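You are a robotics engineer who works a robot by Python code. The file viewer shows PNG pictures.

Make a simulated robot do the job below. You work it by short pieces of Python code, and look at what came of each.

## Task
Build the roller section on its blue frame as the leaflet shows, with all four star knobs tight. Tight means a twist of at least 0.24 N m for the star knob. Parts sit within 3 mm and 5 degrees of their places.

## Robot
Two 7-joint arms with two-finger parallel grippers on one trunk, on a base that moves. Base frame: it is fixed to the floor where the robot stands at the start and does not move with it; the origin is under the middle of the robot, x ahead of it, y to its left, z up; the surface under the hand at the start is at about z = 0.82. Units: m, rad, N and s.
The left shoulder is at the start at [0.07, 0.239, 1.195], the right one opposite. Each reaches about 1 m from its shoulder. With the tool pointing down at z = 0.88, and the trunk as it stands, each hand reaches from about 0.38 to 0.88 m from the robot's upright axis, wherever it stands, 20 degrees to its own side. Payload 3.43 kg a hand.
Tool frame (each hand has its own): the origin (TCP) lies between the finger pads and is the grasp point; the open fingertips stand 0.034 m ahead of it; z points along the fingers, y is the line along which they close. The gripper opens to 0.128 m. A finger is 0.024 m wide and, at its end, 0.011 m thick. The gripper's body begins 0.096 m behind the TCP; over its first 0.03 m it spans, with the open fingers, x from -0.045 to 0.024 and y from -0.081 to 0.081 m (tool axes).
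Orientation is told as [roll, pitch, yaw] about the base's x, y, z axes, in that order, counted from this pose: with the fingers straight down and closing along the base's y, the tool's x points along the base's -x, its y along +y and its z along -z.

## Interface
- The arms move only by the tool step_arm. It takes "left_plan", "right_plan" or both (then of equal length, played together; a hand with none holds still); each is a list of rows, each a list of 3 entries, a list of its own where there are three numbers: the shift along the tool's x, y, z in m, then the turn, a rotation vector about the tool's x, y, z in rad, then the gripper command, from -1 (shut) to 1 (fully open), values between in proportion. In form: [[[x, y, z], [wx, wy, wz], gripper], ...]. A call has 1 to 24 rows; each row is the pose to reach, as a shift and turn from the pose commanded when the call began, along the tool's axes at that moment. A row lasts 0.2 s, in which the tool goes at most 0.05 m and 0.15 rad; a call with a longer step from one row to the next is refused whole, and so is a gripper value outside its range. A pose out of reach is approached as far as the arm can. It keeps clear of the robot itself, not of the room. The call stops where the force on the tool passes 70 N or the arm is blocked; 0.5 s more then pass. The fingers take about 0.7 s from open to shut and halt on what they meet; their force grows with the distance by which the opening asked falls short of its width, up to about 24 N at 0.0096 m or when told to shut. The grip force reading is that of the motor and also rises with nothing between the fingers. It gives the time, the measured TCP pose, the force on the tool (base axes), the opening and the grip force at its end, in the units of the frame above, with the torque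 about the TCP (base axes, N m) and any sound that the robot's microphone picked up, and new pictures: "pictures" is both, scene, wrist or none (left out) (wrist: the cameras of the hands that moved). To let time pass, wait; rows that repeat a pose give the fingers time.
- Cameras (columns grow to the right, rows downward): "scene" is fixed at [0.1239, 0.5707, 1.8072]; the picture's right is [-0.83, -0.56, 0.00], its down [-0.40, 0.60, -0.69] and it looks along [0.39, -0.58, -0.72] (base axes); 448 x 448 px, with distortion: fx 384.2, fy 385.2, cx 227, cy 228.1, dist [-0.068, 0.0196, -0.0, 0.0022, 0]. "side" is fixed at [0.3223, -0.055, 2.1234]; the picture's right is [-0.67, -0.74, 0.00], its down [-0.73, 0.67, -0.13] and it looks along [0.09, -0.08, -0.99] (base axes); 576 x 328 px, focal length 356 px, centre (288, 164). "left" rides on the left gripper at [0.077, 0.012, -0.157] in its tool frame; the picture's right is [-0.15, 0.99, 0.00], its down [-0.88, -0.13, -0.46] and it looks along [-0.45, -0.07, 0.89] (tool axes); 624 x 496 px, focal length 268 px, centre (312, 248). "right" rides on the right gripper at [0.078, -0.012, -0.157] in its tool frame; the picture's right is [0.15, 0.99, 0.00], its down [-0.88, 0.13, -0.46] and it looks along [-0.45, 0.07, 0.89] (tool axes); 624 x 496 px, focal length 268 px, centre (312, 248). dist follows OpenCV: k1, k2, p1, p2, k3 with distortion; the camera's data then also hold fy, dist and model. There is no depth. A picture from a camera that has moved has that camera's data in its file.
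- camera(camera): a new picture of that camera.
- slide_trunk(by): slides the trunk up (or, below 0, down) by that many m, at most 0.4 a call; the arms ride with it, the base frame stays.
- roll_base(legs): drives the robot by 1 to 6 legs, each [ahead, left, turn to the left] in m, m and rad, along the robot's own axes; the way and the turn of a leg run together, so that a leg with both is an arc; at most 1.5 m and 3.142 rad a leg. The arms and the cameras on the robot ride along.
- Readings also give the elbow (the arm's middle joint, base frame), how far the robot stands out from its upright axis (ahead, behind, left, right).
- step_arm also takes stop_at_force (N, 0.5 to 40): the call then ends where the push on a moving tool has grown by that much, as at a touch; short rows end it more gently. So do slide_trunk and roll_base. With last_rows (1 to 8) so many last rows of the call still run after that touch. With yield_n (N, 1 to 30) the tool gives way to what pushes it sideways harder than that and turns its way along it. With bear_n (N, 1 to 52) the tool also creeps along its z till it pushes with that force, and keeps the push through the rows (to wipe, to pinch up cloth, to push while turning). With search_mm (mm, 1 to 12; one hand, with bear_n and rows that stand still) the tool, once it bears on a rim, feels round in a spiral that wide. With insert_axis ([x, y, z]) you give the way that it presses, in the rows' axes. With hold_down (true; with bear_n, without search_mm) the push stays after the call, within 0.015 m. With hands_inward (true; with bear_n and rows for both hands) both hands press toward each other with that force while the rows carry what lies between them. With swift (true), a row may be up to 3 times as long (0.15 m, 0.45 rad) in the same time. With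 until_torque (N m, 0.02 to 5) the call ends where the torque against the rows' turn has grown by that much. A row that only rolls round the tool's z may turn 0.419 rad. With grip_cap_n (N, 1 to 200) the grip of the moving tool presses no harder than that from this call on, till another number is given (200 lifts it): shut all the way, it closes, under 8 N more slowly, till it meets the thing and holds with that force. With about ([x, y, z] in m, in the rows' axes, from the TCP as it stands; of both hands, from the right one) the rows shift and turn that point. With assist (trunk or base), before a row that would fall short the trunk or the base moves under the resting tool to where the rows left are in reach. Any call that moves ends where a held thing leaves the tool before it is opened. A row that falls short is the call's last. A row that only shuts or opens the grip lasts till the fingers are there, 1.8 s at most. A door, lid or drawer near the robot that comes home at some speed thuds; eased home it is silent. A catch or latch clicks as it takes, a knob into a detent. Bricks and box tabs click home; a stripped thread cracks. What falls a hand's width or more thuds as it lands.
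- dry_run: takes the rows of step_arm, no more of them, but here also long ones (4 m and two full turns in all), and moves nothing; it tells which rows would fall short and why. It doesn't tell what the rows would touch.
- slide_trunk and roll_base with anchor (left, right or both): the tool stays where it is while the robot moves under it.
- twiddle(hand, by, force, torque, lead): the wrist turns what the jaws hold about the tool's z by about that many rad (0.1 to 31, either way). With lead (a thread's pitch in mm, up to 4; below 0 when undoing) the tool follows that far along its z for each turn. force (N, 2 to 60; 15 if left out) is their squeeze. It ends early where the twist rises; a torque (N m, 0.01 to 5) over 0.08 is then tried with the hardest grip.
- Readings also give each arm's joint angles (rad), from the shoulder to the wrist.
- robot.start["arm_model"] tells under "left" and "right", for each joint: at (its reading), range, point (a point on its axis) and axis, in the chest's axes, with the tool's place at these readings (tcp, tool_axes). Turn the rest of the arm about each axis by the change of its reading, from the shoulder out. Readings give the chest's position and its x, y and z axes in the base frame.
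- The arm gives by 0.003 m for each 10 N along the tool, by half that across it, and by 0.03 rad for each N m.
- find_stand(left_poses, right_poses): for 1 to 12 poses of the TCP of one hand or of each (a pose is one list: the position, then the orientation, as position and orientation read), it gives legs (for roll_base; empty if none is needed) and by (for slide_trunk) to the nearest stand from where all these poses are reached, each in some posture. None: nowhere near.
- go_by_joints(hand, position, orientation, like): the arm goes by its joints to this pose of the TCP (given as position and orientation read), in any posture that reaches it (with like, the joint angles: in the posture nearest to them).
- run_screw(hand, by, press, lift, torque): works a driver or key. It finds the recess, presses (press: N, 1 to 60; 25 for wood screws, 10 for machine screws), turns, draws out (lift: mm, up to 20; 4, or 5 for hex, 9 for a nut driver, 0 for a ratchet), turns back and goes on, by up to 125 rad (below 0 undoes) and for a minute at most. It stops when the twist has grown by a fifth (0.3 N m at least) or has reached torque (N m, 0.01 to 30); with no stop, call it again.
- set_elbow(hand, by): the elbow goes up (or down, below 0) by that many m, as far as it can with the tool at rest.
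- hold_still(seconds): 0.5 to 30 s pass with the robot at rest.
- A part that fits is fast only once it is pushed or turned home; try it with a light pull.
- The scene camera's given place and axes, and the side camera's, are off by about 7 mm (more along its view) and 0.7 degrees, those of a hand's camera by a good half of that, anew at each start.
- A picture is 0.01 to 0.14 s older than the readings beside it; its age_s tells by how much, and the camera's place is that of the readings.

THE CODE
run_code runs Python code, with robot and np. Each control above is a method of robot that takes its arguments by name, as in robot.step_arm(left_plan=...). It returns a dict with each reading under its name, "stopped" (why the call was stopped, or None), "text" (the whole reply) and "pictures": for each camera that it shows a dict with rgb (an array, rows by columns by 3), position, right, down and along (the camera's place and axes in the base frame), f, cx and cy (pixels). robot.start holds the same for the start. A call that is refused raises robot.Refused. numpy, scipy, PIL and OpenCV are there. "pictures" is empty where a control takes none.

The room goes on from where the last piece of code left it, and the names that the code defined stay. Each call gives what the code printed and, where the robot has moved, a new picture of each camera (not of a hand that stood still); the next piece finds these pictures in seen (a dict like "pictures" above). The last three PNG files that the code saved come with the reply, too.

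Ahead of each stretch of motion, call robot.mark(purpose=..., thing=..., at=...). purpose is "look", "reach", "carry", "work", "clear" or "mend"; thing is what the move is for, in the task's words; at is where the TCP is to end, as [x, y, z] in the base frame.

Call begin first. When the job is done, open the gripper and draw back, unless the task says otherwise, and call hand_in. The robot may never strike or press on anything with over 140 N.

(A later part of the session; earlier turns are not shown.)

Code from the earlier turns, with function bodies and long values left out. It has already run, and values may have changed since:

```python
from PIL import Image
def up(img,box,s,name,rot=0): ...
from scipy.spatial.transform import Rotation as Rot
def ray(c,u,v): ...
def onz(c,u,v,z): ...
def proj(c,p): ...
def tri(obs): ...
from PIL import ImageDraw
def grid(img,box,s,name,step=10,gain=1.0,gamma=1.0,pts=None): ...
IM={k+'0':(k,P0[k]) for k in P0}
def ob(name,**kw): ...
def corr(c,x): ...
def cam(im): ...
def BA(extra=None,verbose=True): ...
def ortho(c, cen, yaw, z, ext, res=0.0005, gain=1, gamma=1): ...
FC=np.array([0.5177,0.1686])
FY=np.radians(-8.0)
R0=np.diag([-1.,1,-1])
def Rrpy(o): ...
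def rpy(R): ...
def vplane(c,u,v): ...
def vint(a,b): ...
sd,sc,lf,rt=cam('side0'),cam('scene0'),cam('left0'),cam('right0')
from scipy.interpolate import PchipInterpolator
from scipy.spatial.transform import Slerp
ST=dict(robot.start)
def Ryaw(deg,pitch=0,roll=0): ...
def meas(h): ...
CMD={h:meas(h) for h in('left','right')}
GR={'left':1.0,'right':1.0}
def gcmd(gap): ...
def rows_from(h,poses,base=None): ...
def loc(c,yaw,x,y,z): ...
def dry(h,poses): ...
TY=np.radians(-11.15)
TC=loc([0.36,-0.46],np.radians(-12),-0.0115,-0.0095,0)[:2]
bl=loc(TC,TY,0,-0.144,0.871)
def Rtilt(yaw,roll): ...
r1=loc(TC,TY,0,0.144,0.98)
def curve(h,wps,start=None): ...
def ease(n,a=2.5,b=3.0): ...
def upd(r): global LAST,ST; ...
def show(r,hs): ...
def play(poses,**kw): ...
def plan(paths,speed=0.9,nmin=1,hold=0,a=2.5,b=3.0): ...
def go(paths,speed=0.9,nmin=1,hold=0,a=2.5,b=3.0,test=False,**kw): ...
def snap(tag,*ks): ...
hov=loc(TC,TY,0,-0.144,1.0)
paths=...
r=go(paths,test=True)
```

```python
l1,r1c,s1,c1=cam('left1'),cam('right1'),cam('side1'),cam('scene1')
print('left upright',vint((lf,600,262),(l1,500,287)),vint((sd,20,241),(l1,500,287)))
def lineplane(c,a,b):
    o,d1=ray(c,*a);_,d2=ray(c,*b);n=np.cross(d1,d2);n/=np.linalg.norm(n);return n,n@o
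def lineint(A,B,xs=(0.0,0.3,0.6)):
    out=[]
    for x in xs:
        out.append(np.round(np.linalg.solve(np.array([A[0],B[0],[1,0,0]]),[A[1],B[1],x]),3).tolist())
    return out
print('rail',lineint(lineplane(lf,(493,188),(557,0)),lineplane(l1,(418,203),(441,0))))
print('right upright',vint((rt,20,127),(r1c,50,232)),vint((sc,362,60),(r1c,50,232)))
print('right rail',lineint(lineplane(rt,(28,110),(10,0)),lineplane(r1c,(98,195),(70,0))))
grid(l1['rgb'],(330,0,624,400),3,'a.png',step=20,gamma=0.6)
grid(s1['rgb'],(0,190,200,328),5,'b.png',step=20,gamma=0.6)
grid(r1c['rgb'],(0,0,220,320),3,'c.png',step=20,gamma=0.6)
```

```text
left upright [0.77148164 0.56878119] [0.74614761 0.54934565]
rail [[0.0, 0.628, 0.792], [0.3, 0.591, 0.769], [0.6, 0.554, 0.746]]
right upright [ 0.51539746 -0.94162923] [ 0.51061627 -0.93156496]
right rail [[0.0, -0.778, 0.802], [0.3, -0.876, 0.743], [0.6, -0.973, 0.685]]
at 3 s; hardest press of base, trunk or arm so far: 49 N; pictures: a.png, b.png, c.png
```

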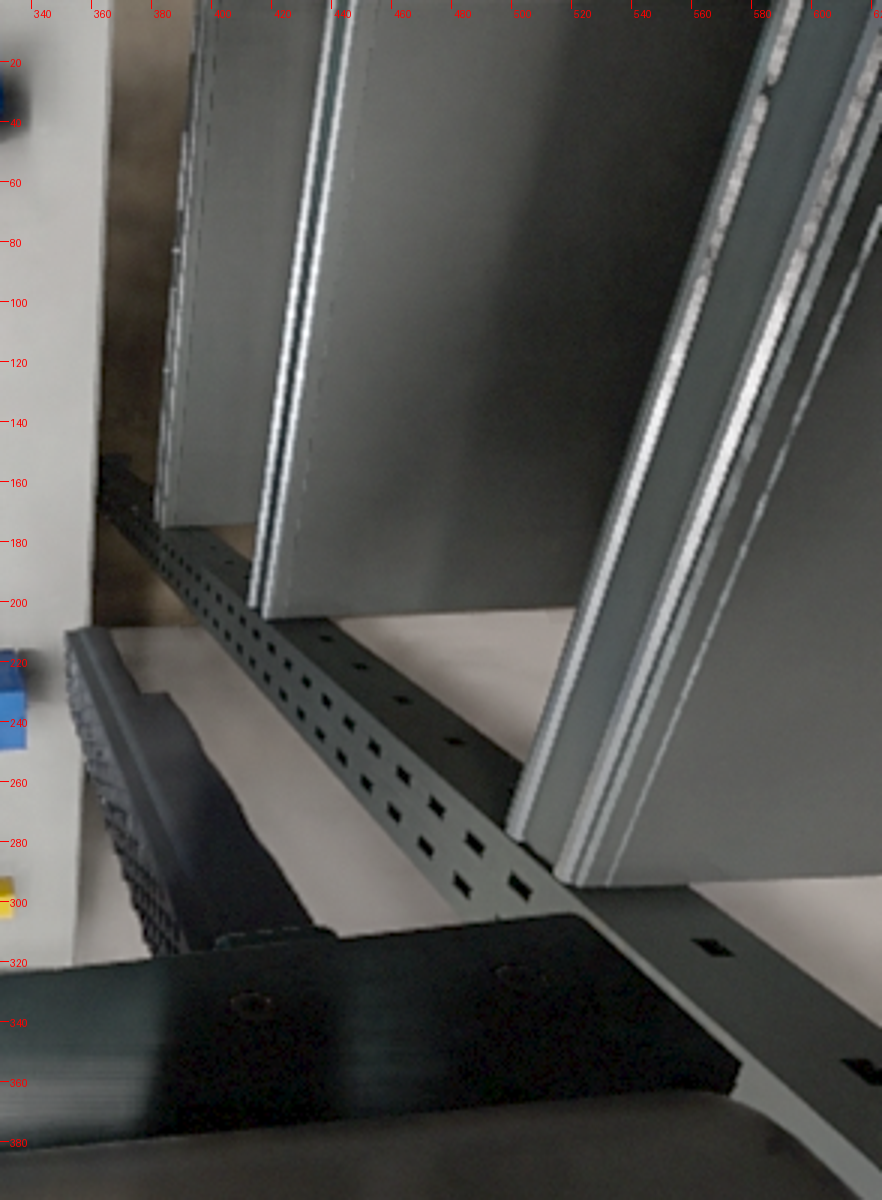

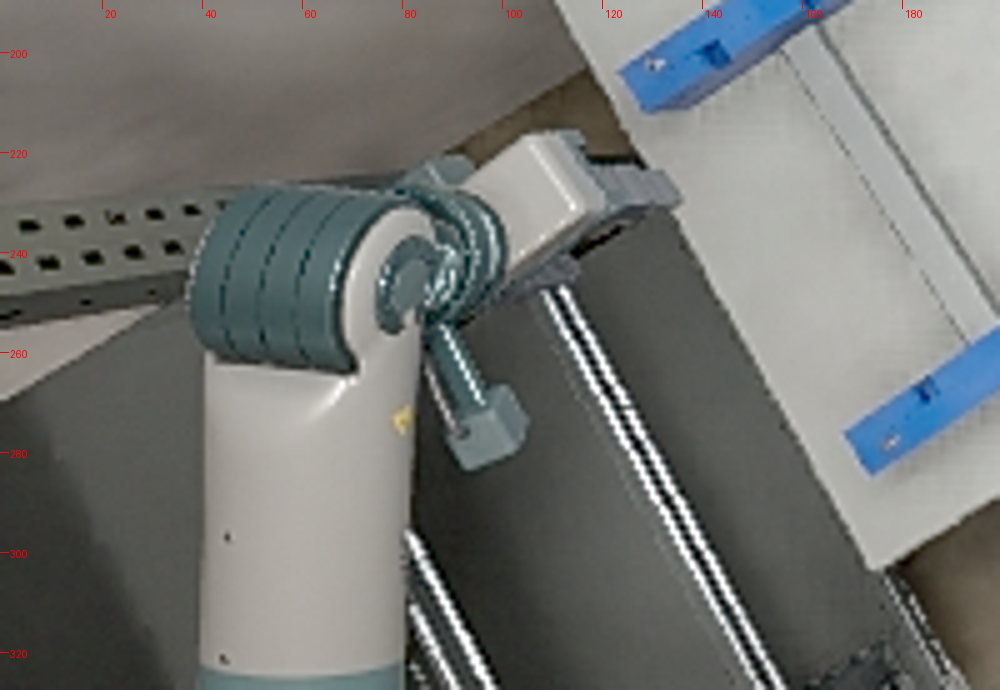

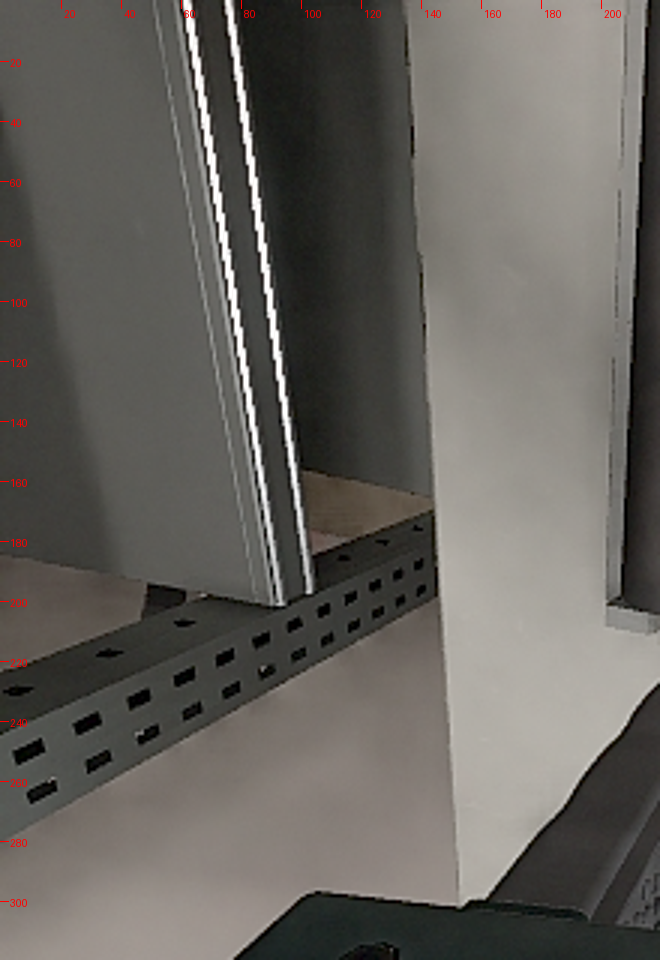

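```python
AM=robot.start['arm_model']
def fk(h,q,chest=None):
    m=AM[h]; R=np.eye(3); t=np.zeros(3); pts=[];axs=[]
    for i in range(7):
        a=np.array(m['axis'][i]);a=a/np.linalg.norm(a);p=np.array(m['point'][i])
        pw=R@p+t; aw=R@a; pts.append(pw); axs.append(aw)
        Ri=Rot.from_rotvec(aw*(q[i]-m['at'][i])).as_matrix()
        R=Ri@R; t=Ri@(t-pw)+pw
    tcp=R@np.array(m['tcp'])+t; Rt=R@np.array(m['tool_axes']).T
    cp=np.array(ST['chest position']); CR=np.array(ST['chest axes']).T
    U,_,Vt=np.linalg.svd(CR@Rt)
    return CR@tcp+cp,U@Vt,np.array(pts)@CR.T+cp,np.array(axs)@CR.T
def jac(h,q):
    p,R,pts,axs=fk(h,q); return np.vstack([np.cross(axs,p-pts).T,axs.T]),p,R
def iksim(h,q,poses,W=np.ones(7),sub=4,null=None):
    q=np.array(q,float); out=[]; lim=np.array(AM[h]['range'])
    for pose in poses:
        for it in range(sub):
            J,p,R=jac(h,q); e=np.concatenate([pose[0]-p,Rot.from_matrix(pose[1]@R.T).as_rotvec()])
            Jw=J*W; Ji=W[:,None]*(Jw.T@np.linalg.inv(Jw@Jw.T+1e-5*np.eye(6)))
            q=q+Ji@e
            if null is not None: q=q+(np.eye(7)-Ji@J)@null(q)
            q=np.clip(q,lim[:,0],lim[:,1])
        out.append(q.copy())
    return out
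for h in('left','right'):
    q1=ST[h+'_joint angles']; p,R,pts,_=fk(h,q1); print(h,np.round(p,4),ST[h+'_position'],np.round(pts[3],3),ST[h+'_elbow'])
    q0=robot.start[h+'_joint angles']; p0,R0_,_,_=fk(h,q0)
    sl=Slerp([0,1],Rot.from_matrix([R0_,R]))
    poses=[(p0+(p-p0)*t,sl(t).as_matrix()) for t in np.linspace(0,1,20)]
    qs=iksim(h,q0,poses); print(np.round(qs[-1],3),q1,np.round(fk(h,qs[-1])[2][3],3))
print(ST['chest position'],ST['robot x, y, heading'],ST['stands out'])
up(c1['rgb'],(200,100,320,236),8,'a.png')
```

```text
left [0.5673 0.3407 1.1416] [0.5701, 0.3385, 1.1399] [0.326 0.562 1.292] [0.3259, 0.5692, 1.289]
[ 1.709  0.942 -1.274  1.765 -1.396  1.949 -2.347] [1.916, 0.96, -1.573, 1.765, -1.312, 1.801, -2.381] [0.343 0.558 1.248]
right [ 0.383  -0.4959  1.106 ] [0.3874, -0.4976, 1.1032] [ 0.123 -0.674  1.21 ] [0.1256, -0.6678, 1.2129]
[ 1.668  1.504 -1.205  2.155 -1.299  1.941 -2.336] [1.773, 1.506, -1.316, 2.155, -1.297, 1.932, -2.339] [ 0.124 -0.674  1.208]
[0.0031, -0.0094, 1.1948] [0.0014, 0.0005, -0.001] [0.625, 0.299, 0.635, 0.749]
at 3 s; hardest press of base, trunk or arm so far: 49 N; pictures: a.png
```

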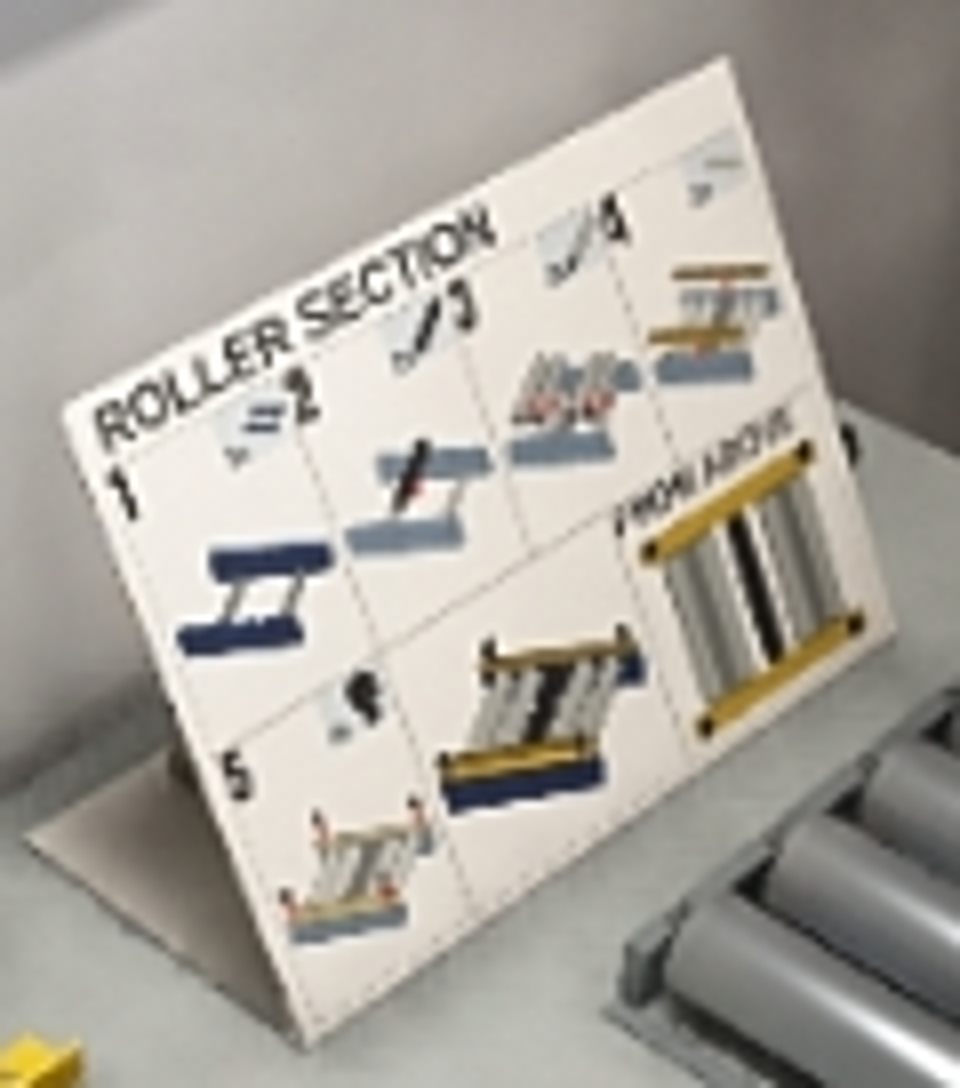

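```python
def sval(p): return p[0]*0.182+p[1]*0.983
def elbows(paths,**kw):
    ps=plan(paths,**kw)
    for h in ps:
        qs=iksim(h,ST[h+'_joint angles'],ps[h])
        E=np.array([fk(h,q)[2][3] for q in qs])
        print(h,'elbow s',np.round([sval(e) for e in E],3).tolist(),'end',np.round(E[-1],3),'q',np.round(qs[-1],2))
    return ps
paths={'right':[(hov,Ryaw(-11.15),gcmd(0.062))],'left':[([0.64,0.33,1.125],Ryaw(0),gcmd(0.04)),([0.74,0.36,1.09],Ryaw(8),gcmd(0.03))]}
ps=elbows(paths,speed=0.7)
r=go(paths,speed=0.7,test=True)
if 'every row' in r['text']:
    robot.mark(purpose='mend',thing='left arm off the shelf, right hand on to the black roller',at=[0.74,0.36,1.09])
    go(paths,speed=0.7,hold=1)
    print(ST['chest position'],ST['robot x, y, heading'])
    snap('2','right','left','side','scene')
```

```text
right elbow s [-0.641, -0.646, -0.653, -0.657, -0.66, -0.661, -0.661, -0.661] end [-0.01  -0.671  1.188] q [ 1.64  1.83 -1.49  2.11 -1.52  1.71 -2.66]
left elbow s [0.607, 0.599, 0.585, 0.57, 0.556, 0.543, 0.535, 0.532] end [0.422 0.463 1.275] q [ 1.79  0.65 -1.64  1.05 -1.44  1.71 -2.59]
8 rows every row is in reach
t 5.9 stopped: None
right pos [0.3174, -0.606, 1.0033] rpy [-0.29, 0.06, -11.46] F [0.0, -0.9, -0.8] T [-0.05, -0.02, -0.01] gap 0.0622 gf 0.2
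   q [1.613, 1.841, -1.456, 2.112, -1.506, 1.709, -2.672] elbow [-0.0132, -0.6607, 1.1921] err mm [-1.5, 2.2, 3.3]
left pos [0.7415, 0.367, 1.0869] rpy [-0.11, 0.17, 8.08] F [0.9, -0.5, 0.4] T [0.02, -0.01, 0.01] gap 0.0305 gf 0.1
   q [1.794, 0.66, -1.627, 1.073, -1.452, 1.724, -2.58] elbow [0.4241, 0.4746, 1.2696] err mm [1.5, 7.0, -3.1]
  > left joints allow a turn about the tool's z of: [0.349, -5.585]
  > right joints allow a turn about the tool's z of: [5.585, -0.175]
  > the left forearm leant on something, up to 51 N
  > hardest press of base, trunk or arm so far: 50 N
  > stops so far: 1
[0.0046, -0.0005, 1.1917] [0.0017, 0.0006, -0.002]
at 6 s; hardest press of base, trunk or arm so far: 50 N; pictures: scene, right, left, side
```

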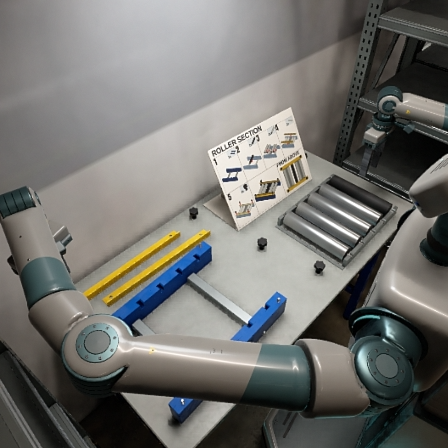

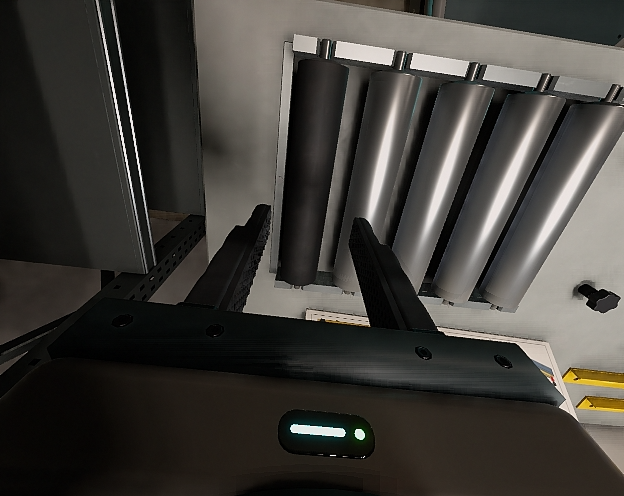

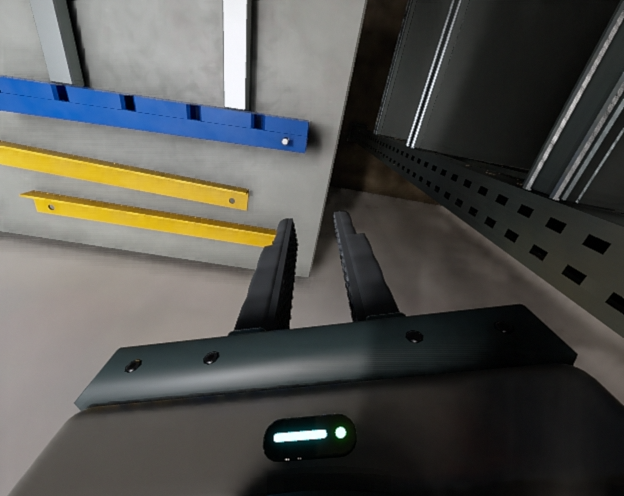

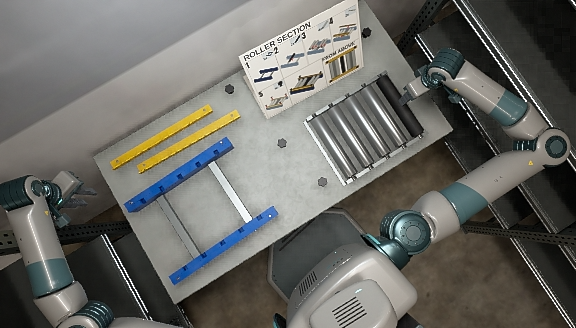

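```python
for h in('left','right'):
    CMD[h]=meas(h)
    p,R=meas(h); c=IM[h+'2'][1]; Rc=np.array([c[k] for k in('right','down','along')]).T
    print(h,np.round(R.T@(c['position']-p),4), np.round((R.T@Rc).T,4).tolist())
r2=cam('right2')
grid(r2['rgb'],(260,25,500,125),5,'a.png',gamma=0.7)
grid(r2['rgb'],(250,190,530,330),4,'b.png',gamma=0.6)
a=ortho(cam('right2'),TC,TY,0.851,(-0.16,0.16,-0.2,0.2),gamma=0.6);b=ortho(cam('right1'),TC,TY,0.851,(-0.16,0.16,-0.2,0.2),gamma=0.6)
Image.fromarray(np.hstack([np.array(a),np.array(b)])).save('c.png')
```

```text
left [ 0.0765  0.0117 -0.1543] [[-0.1466, 0.9892, 0.0001], [-0.8811, -0.1306, -0.4547], [-0.4497, -0.0667, 0.8907]]
right [ 0.0776 -0.0114 -0.1555] [[0.1466, 0.9892, 0.0006], [-0.8809, 0.1309, -0.4548], [-0.45, 0.0661, 0.8906]]
at 6 s; hardest press of base, trunk or arm so far: 50 N; pictures: a.png, b.png, c.png
```

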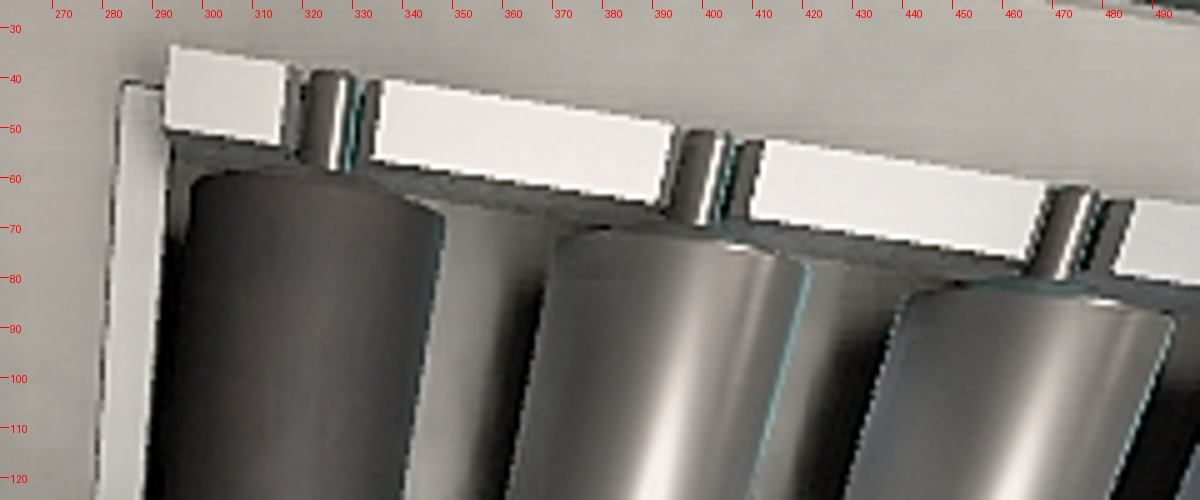

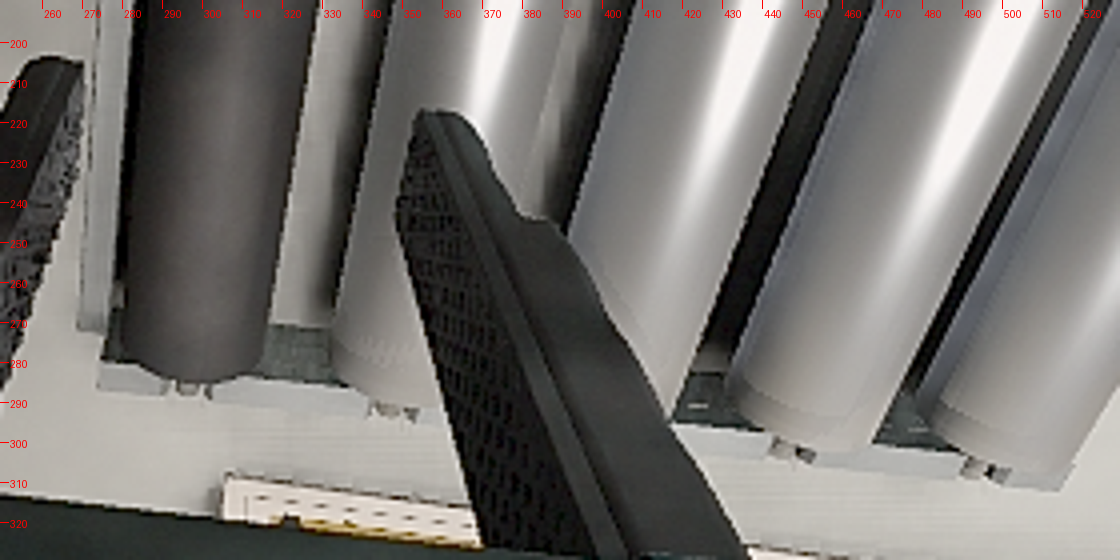

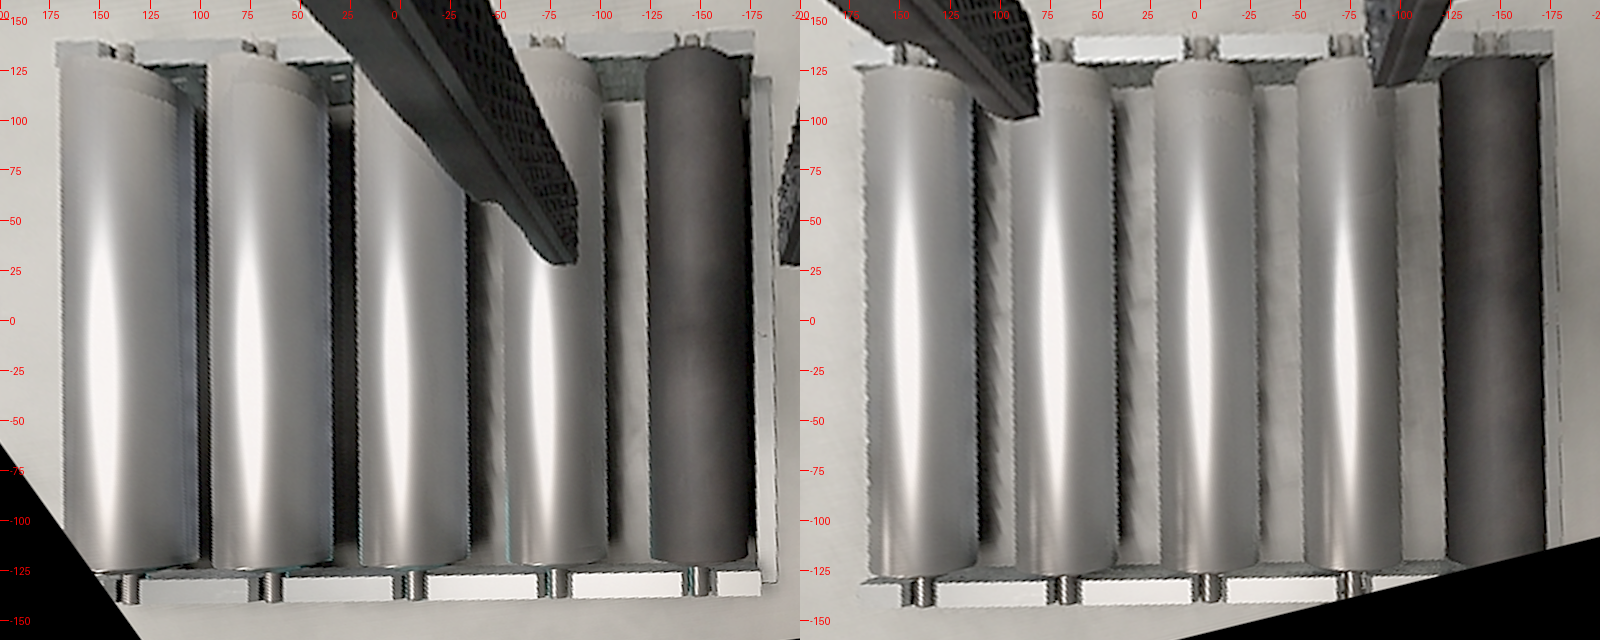

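```python
from scipy.ndimage import map_coordinates
M=dict(fx=FC[0],fy=FC[1],fyaw=FY,fz=0.889,fL=0.21,fin=0.128,fout=0.164,fp=0.075,nw=0.0075,nx=0.144,tz=0.819,
       tx=TC[0],ty=TC[1],tyaw=TY,rz=0.851,kz=0.853,kin=0.127,kout=0.139,kL=0.175,kw=0.008,tp=0.072,rr=0.025,rL=0.122)
def fsegs(M):
    S=[];c=(M['fx'],M['fy']);y=M['fyaw'];z=M['fz']
    L=lambda a,b,zz=None:loc(c,y,a,b,z if zz is None else zz)
    for s in(-1,1):
        ys=[-M['fL']]+[k*M['fp']+e*M['nw'] for k in range(-2,3) for e in(-1,1)]+[M['fL']]
        for i in range(0,12,2): S.append((L(s*M['fin'],ys[i]),L(s*M['fin'],ys[i+1]),'in%d'%s))
        S.append((L(s*M['fout'],-M['fL']),L(s*M['fout'],M['fL']),'out%d'%s))
        for e in(-1,1): S.append((L(s*M['fin'],e*M['fL']),L(s*M['fout'],e*M['fL']),'end%d'%s))
        for k in range(-2,3):
            for e in(-1,1): S.append((L(s*M['fin'],k*M['fp']+e*M['nw']),L(s*M['nx'],k*M['fp']+e*M['nw']),'notch%d'%s))
        for a,b in((-0.2,-0.135),(-0.09,0.09),(0.135,0.2)): S.append((L(s*M['fin'],a,M['tz']),L(s*M['fin'],b,M['tz']),'bot%d'%s))
    return S
def tsegs(M):
    S=[];c=(M['tx'],M['ty']);y=M['tyaw'];z=M['kz']
    L=lambda a,b,zz=None:loc(c,y,a,b,z if zz is None else zz)
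    for s in(-1,1):
        ys=[-M['kL']]+[k*M['tp']+e*M['kw'] for k in range(-2,3) for e in(-1,1)]+[M['kL']]
        for i in range(0,12,2):
            S.append((L(s*M['kout'],ys[i]),L(s*M['kout'],ys[i+1]),'kout%d'%s))
            S.append((L(s*M['kin'],ys[i]),L(s*M['kin'],ys[i+1]),'kin%d'%s))
        for yy in ys: S.append((L(s*M['kin'],yy),L(s*M['kout'],yy),'kend%d'%s))
    return S
def overlay(c,S,box,s,name,gamma=0.7,pts=None):
    x0,y0,x1,y1=box
    a=((c['rgb'][y0:y1,x0:x1]/255.)**gamma*255).astype(np.uint8)
    im=Image.fromarray(a).resize(((x1-x0)*s,(y1-y0)*s),Image.BICUBIC); d=ImageDraw.Draw(im)
    for sg in S:
        a,b=sg[:2]
        if min((a-c['position'])@c['along'],(b-c['position'])@c['along'])<0.02: continue
        uv=(proj(c,np.linspace(a,b,6))-[x0-.5,y0-.5])*s
        d.line([tuple(x) for x in uv],fill=(255,0,0))
    if pts is not None:
        for u,v in pts:
            X=(u-x0+0.5)*s;Y=(v-y0+0.5)*s; d.ellipse([X-1,Y-1,X+1,Y+1],fill=(0,255,0))
    if name: im.save(name)
    return im
overlay(cam('right2'),tsegs(M),(250,20,624,330),3,'a.png')
overlay(cam('left1'),fsegs(M),(0,0,360,280),3,'b.png')
overlay(cam('left2'),fsegs(M),(0,60,330,260),4,'c.png')
```

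```text
at 6 s; hardest press of base, trunk or arm so far: 50 N; pictures: a.png, b.png, c.png
```

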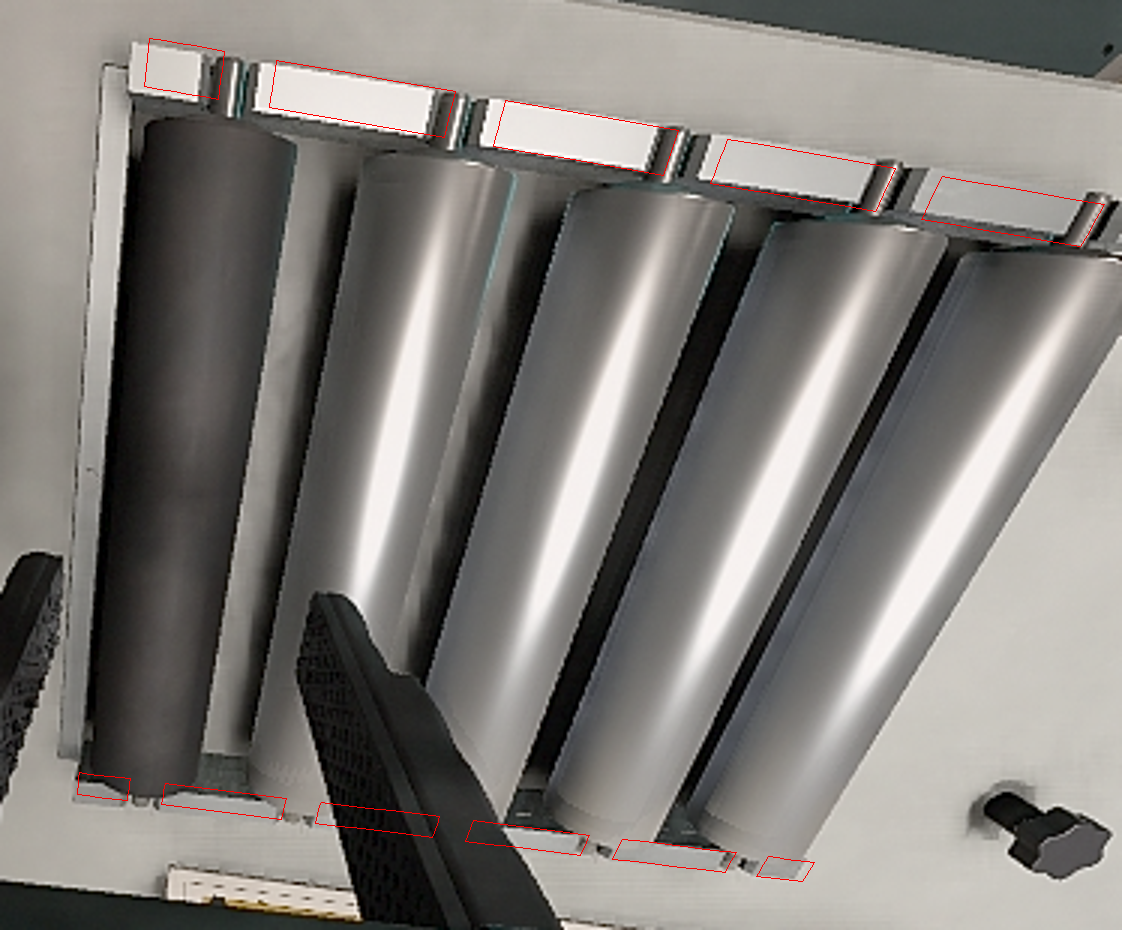

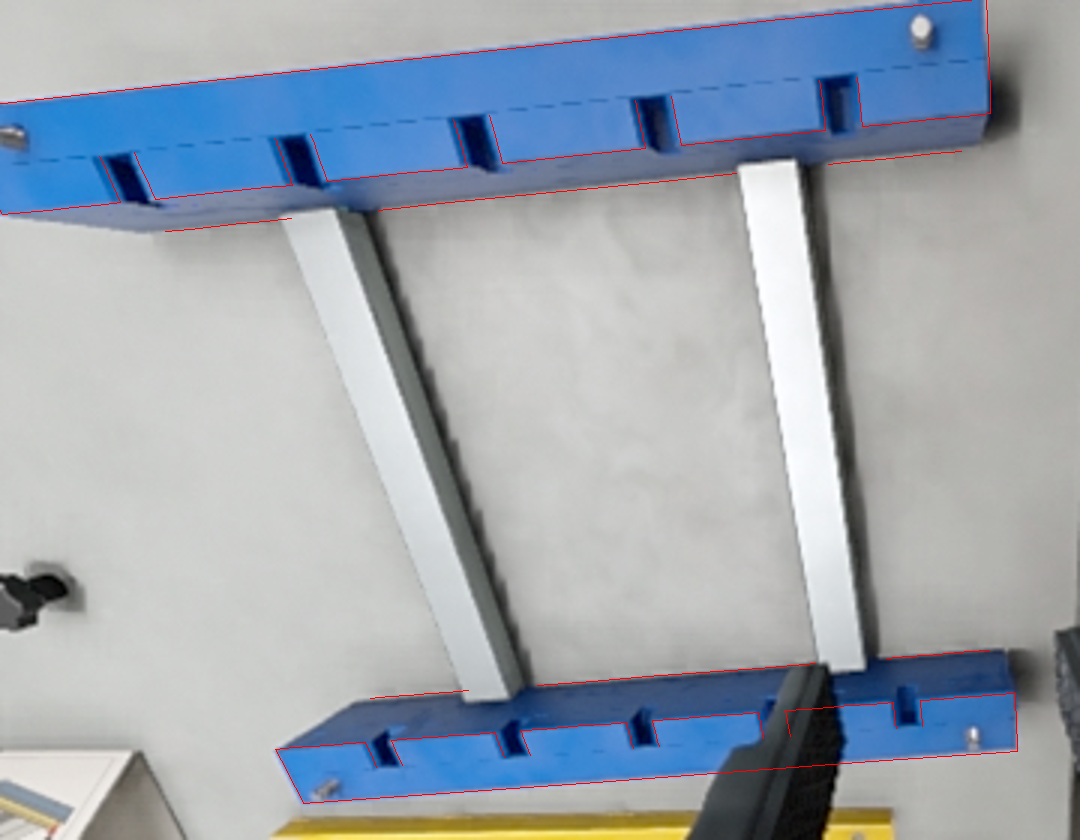

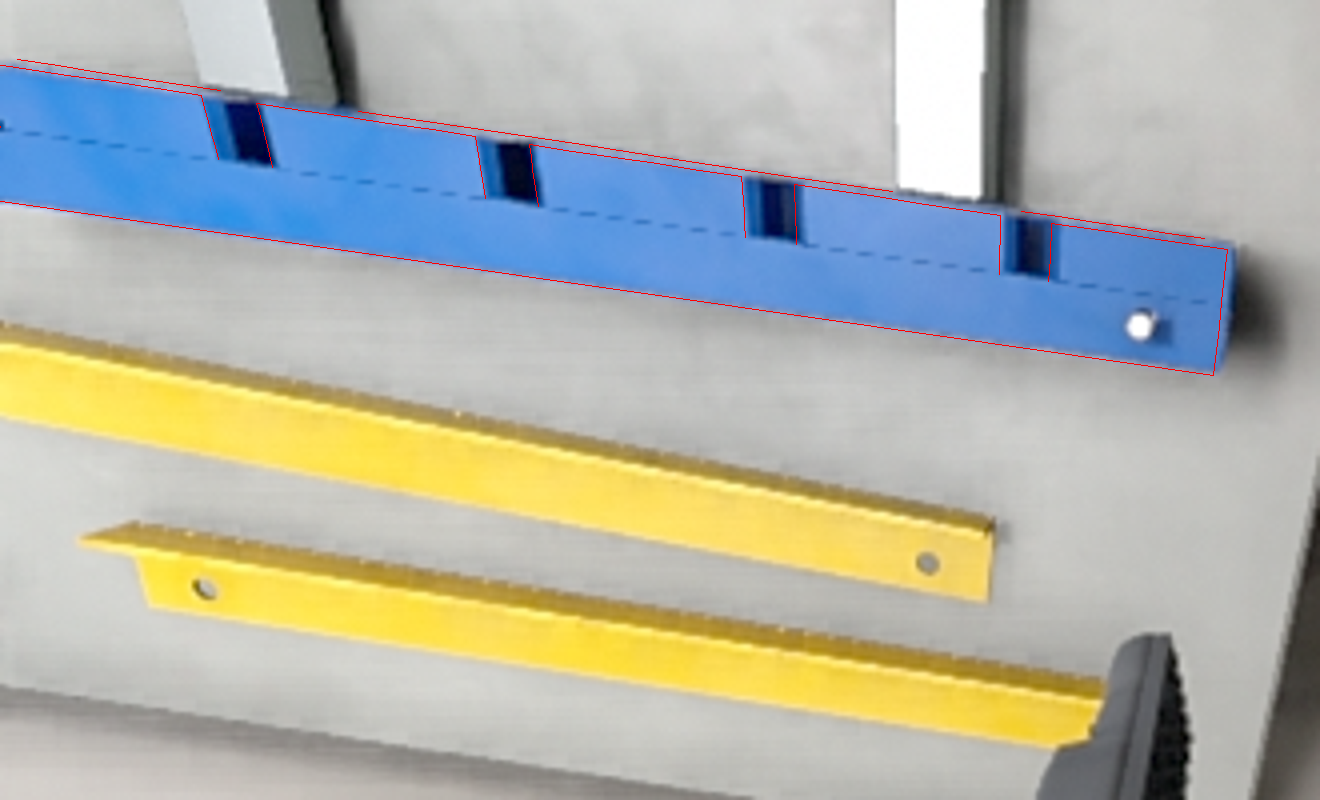

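```python
grid(r1c['rgb'],(270,0,540,140),5,'a.png',gamma=0.7)
grid(r1c['rgb'],(190,190,510,270),4,'b.png',gamma=0.7)
grid(r1c['rgb'],(450,220,624,380),6,'c.png',gamma=0.7)
```

```text
at 6 s; hardest press of base, trunk or arm so far: 50 N; pictures: a.png, b.png, c.png
```

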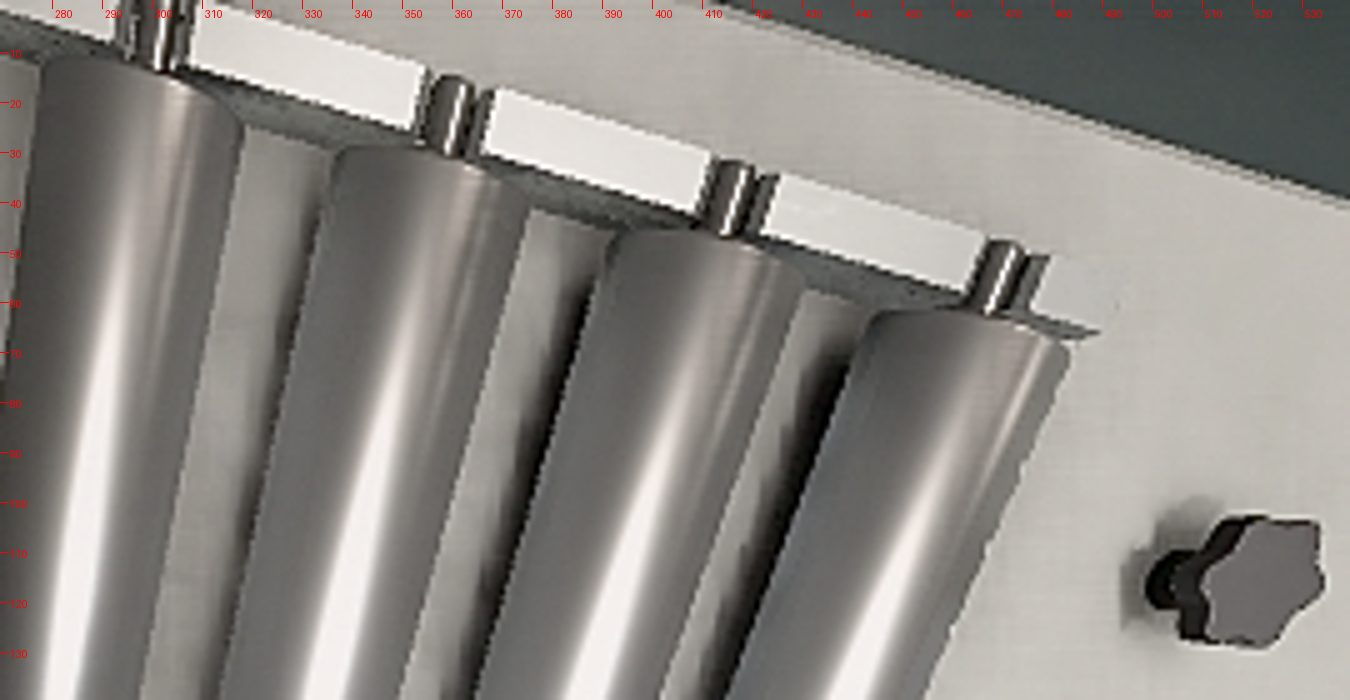

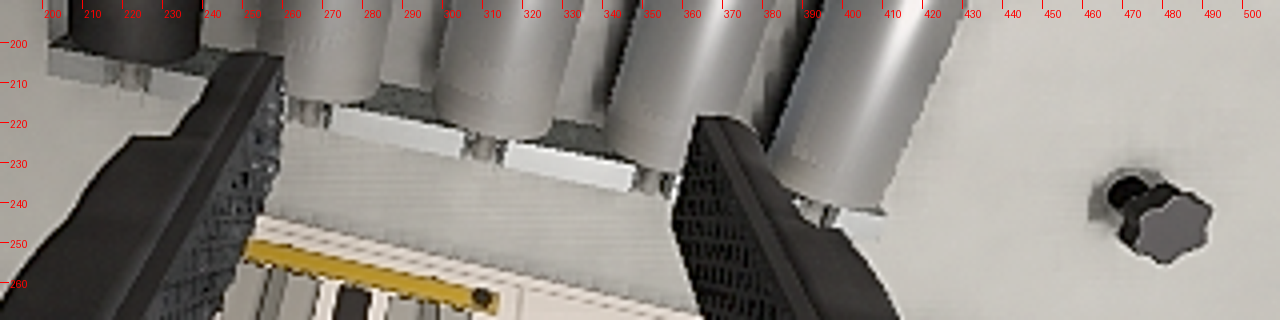

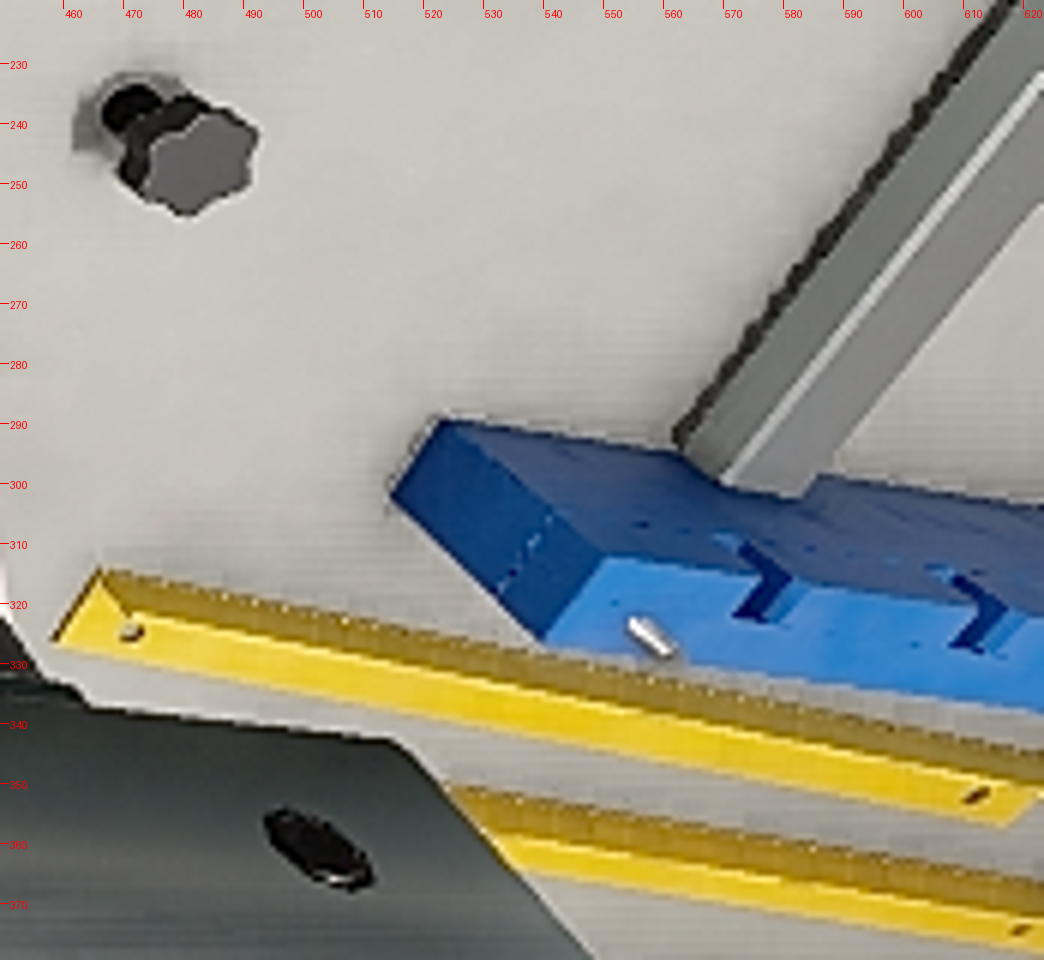

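```python
grid(rt['rgb'],(105,100,335,195),6,'a.png',gamma=0.7)
grid(cam('side2')['rgb'],(295,60,435,195),7,'b.png',gamma=0.7)
grid(cam('right2')['rgb'],(480,60,624,430),4,'c.png',gamma=0.7)
```

```text
at 6 s; hardest press of base, trunk or arm so far: 50 N; pictures: a.png, b.png, c.png
```

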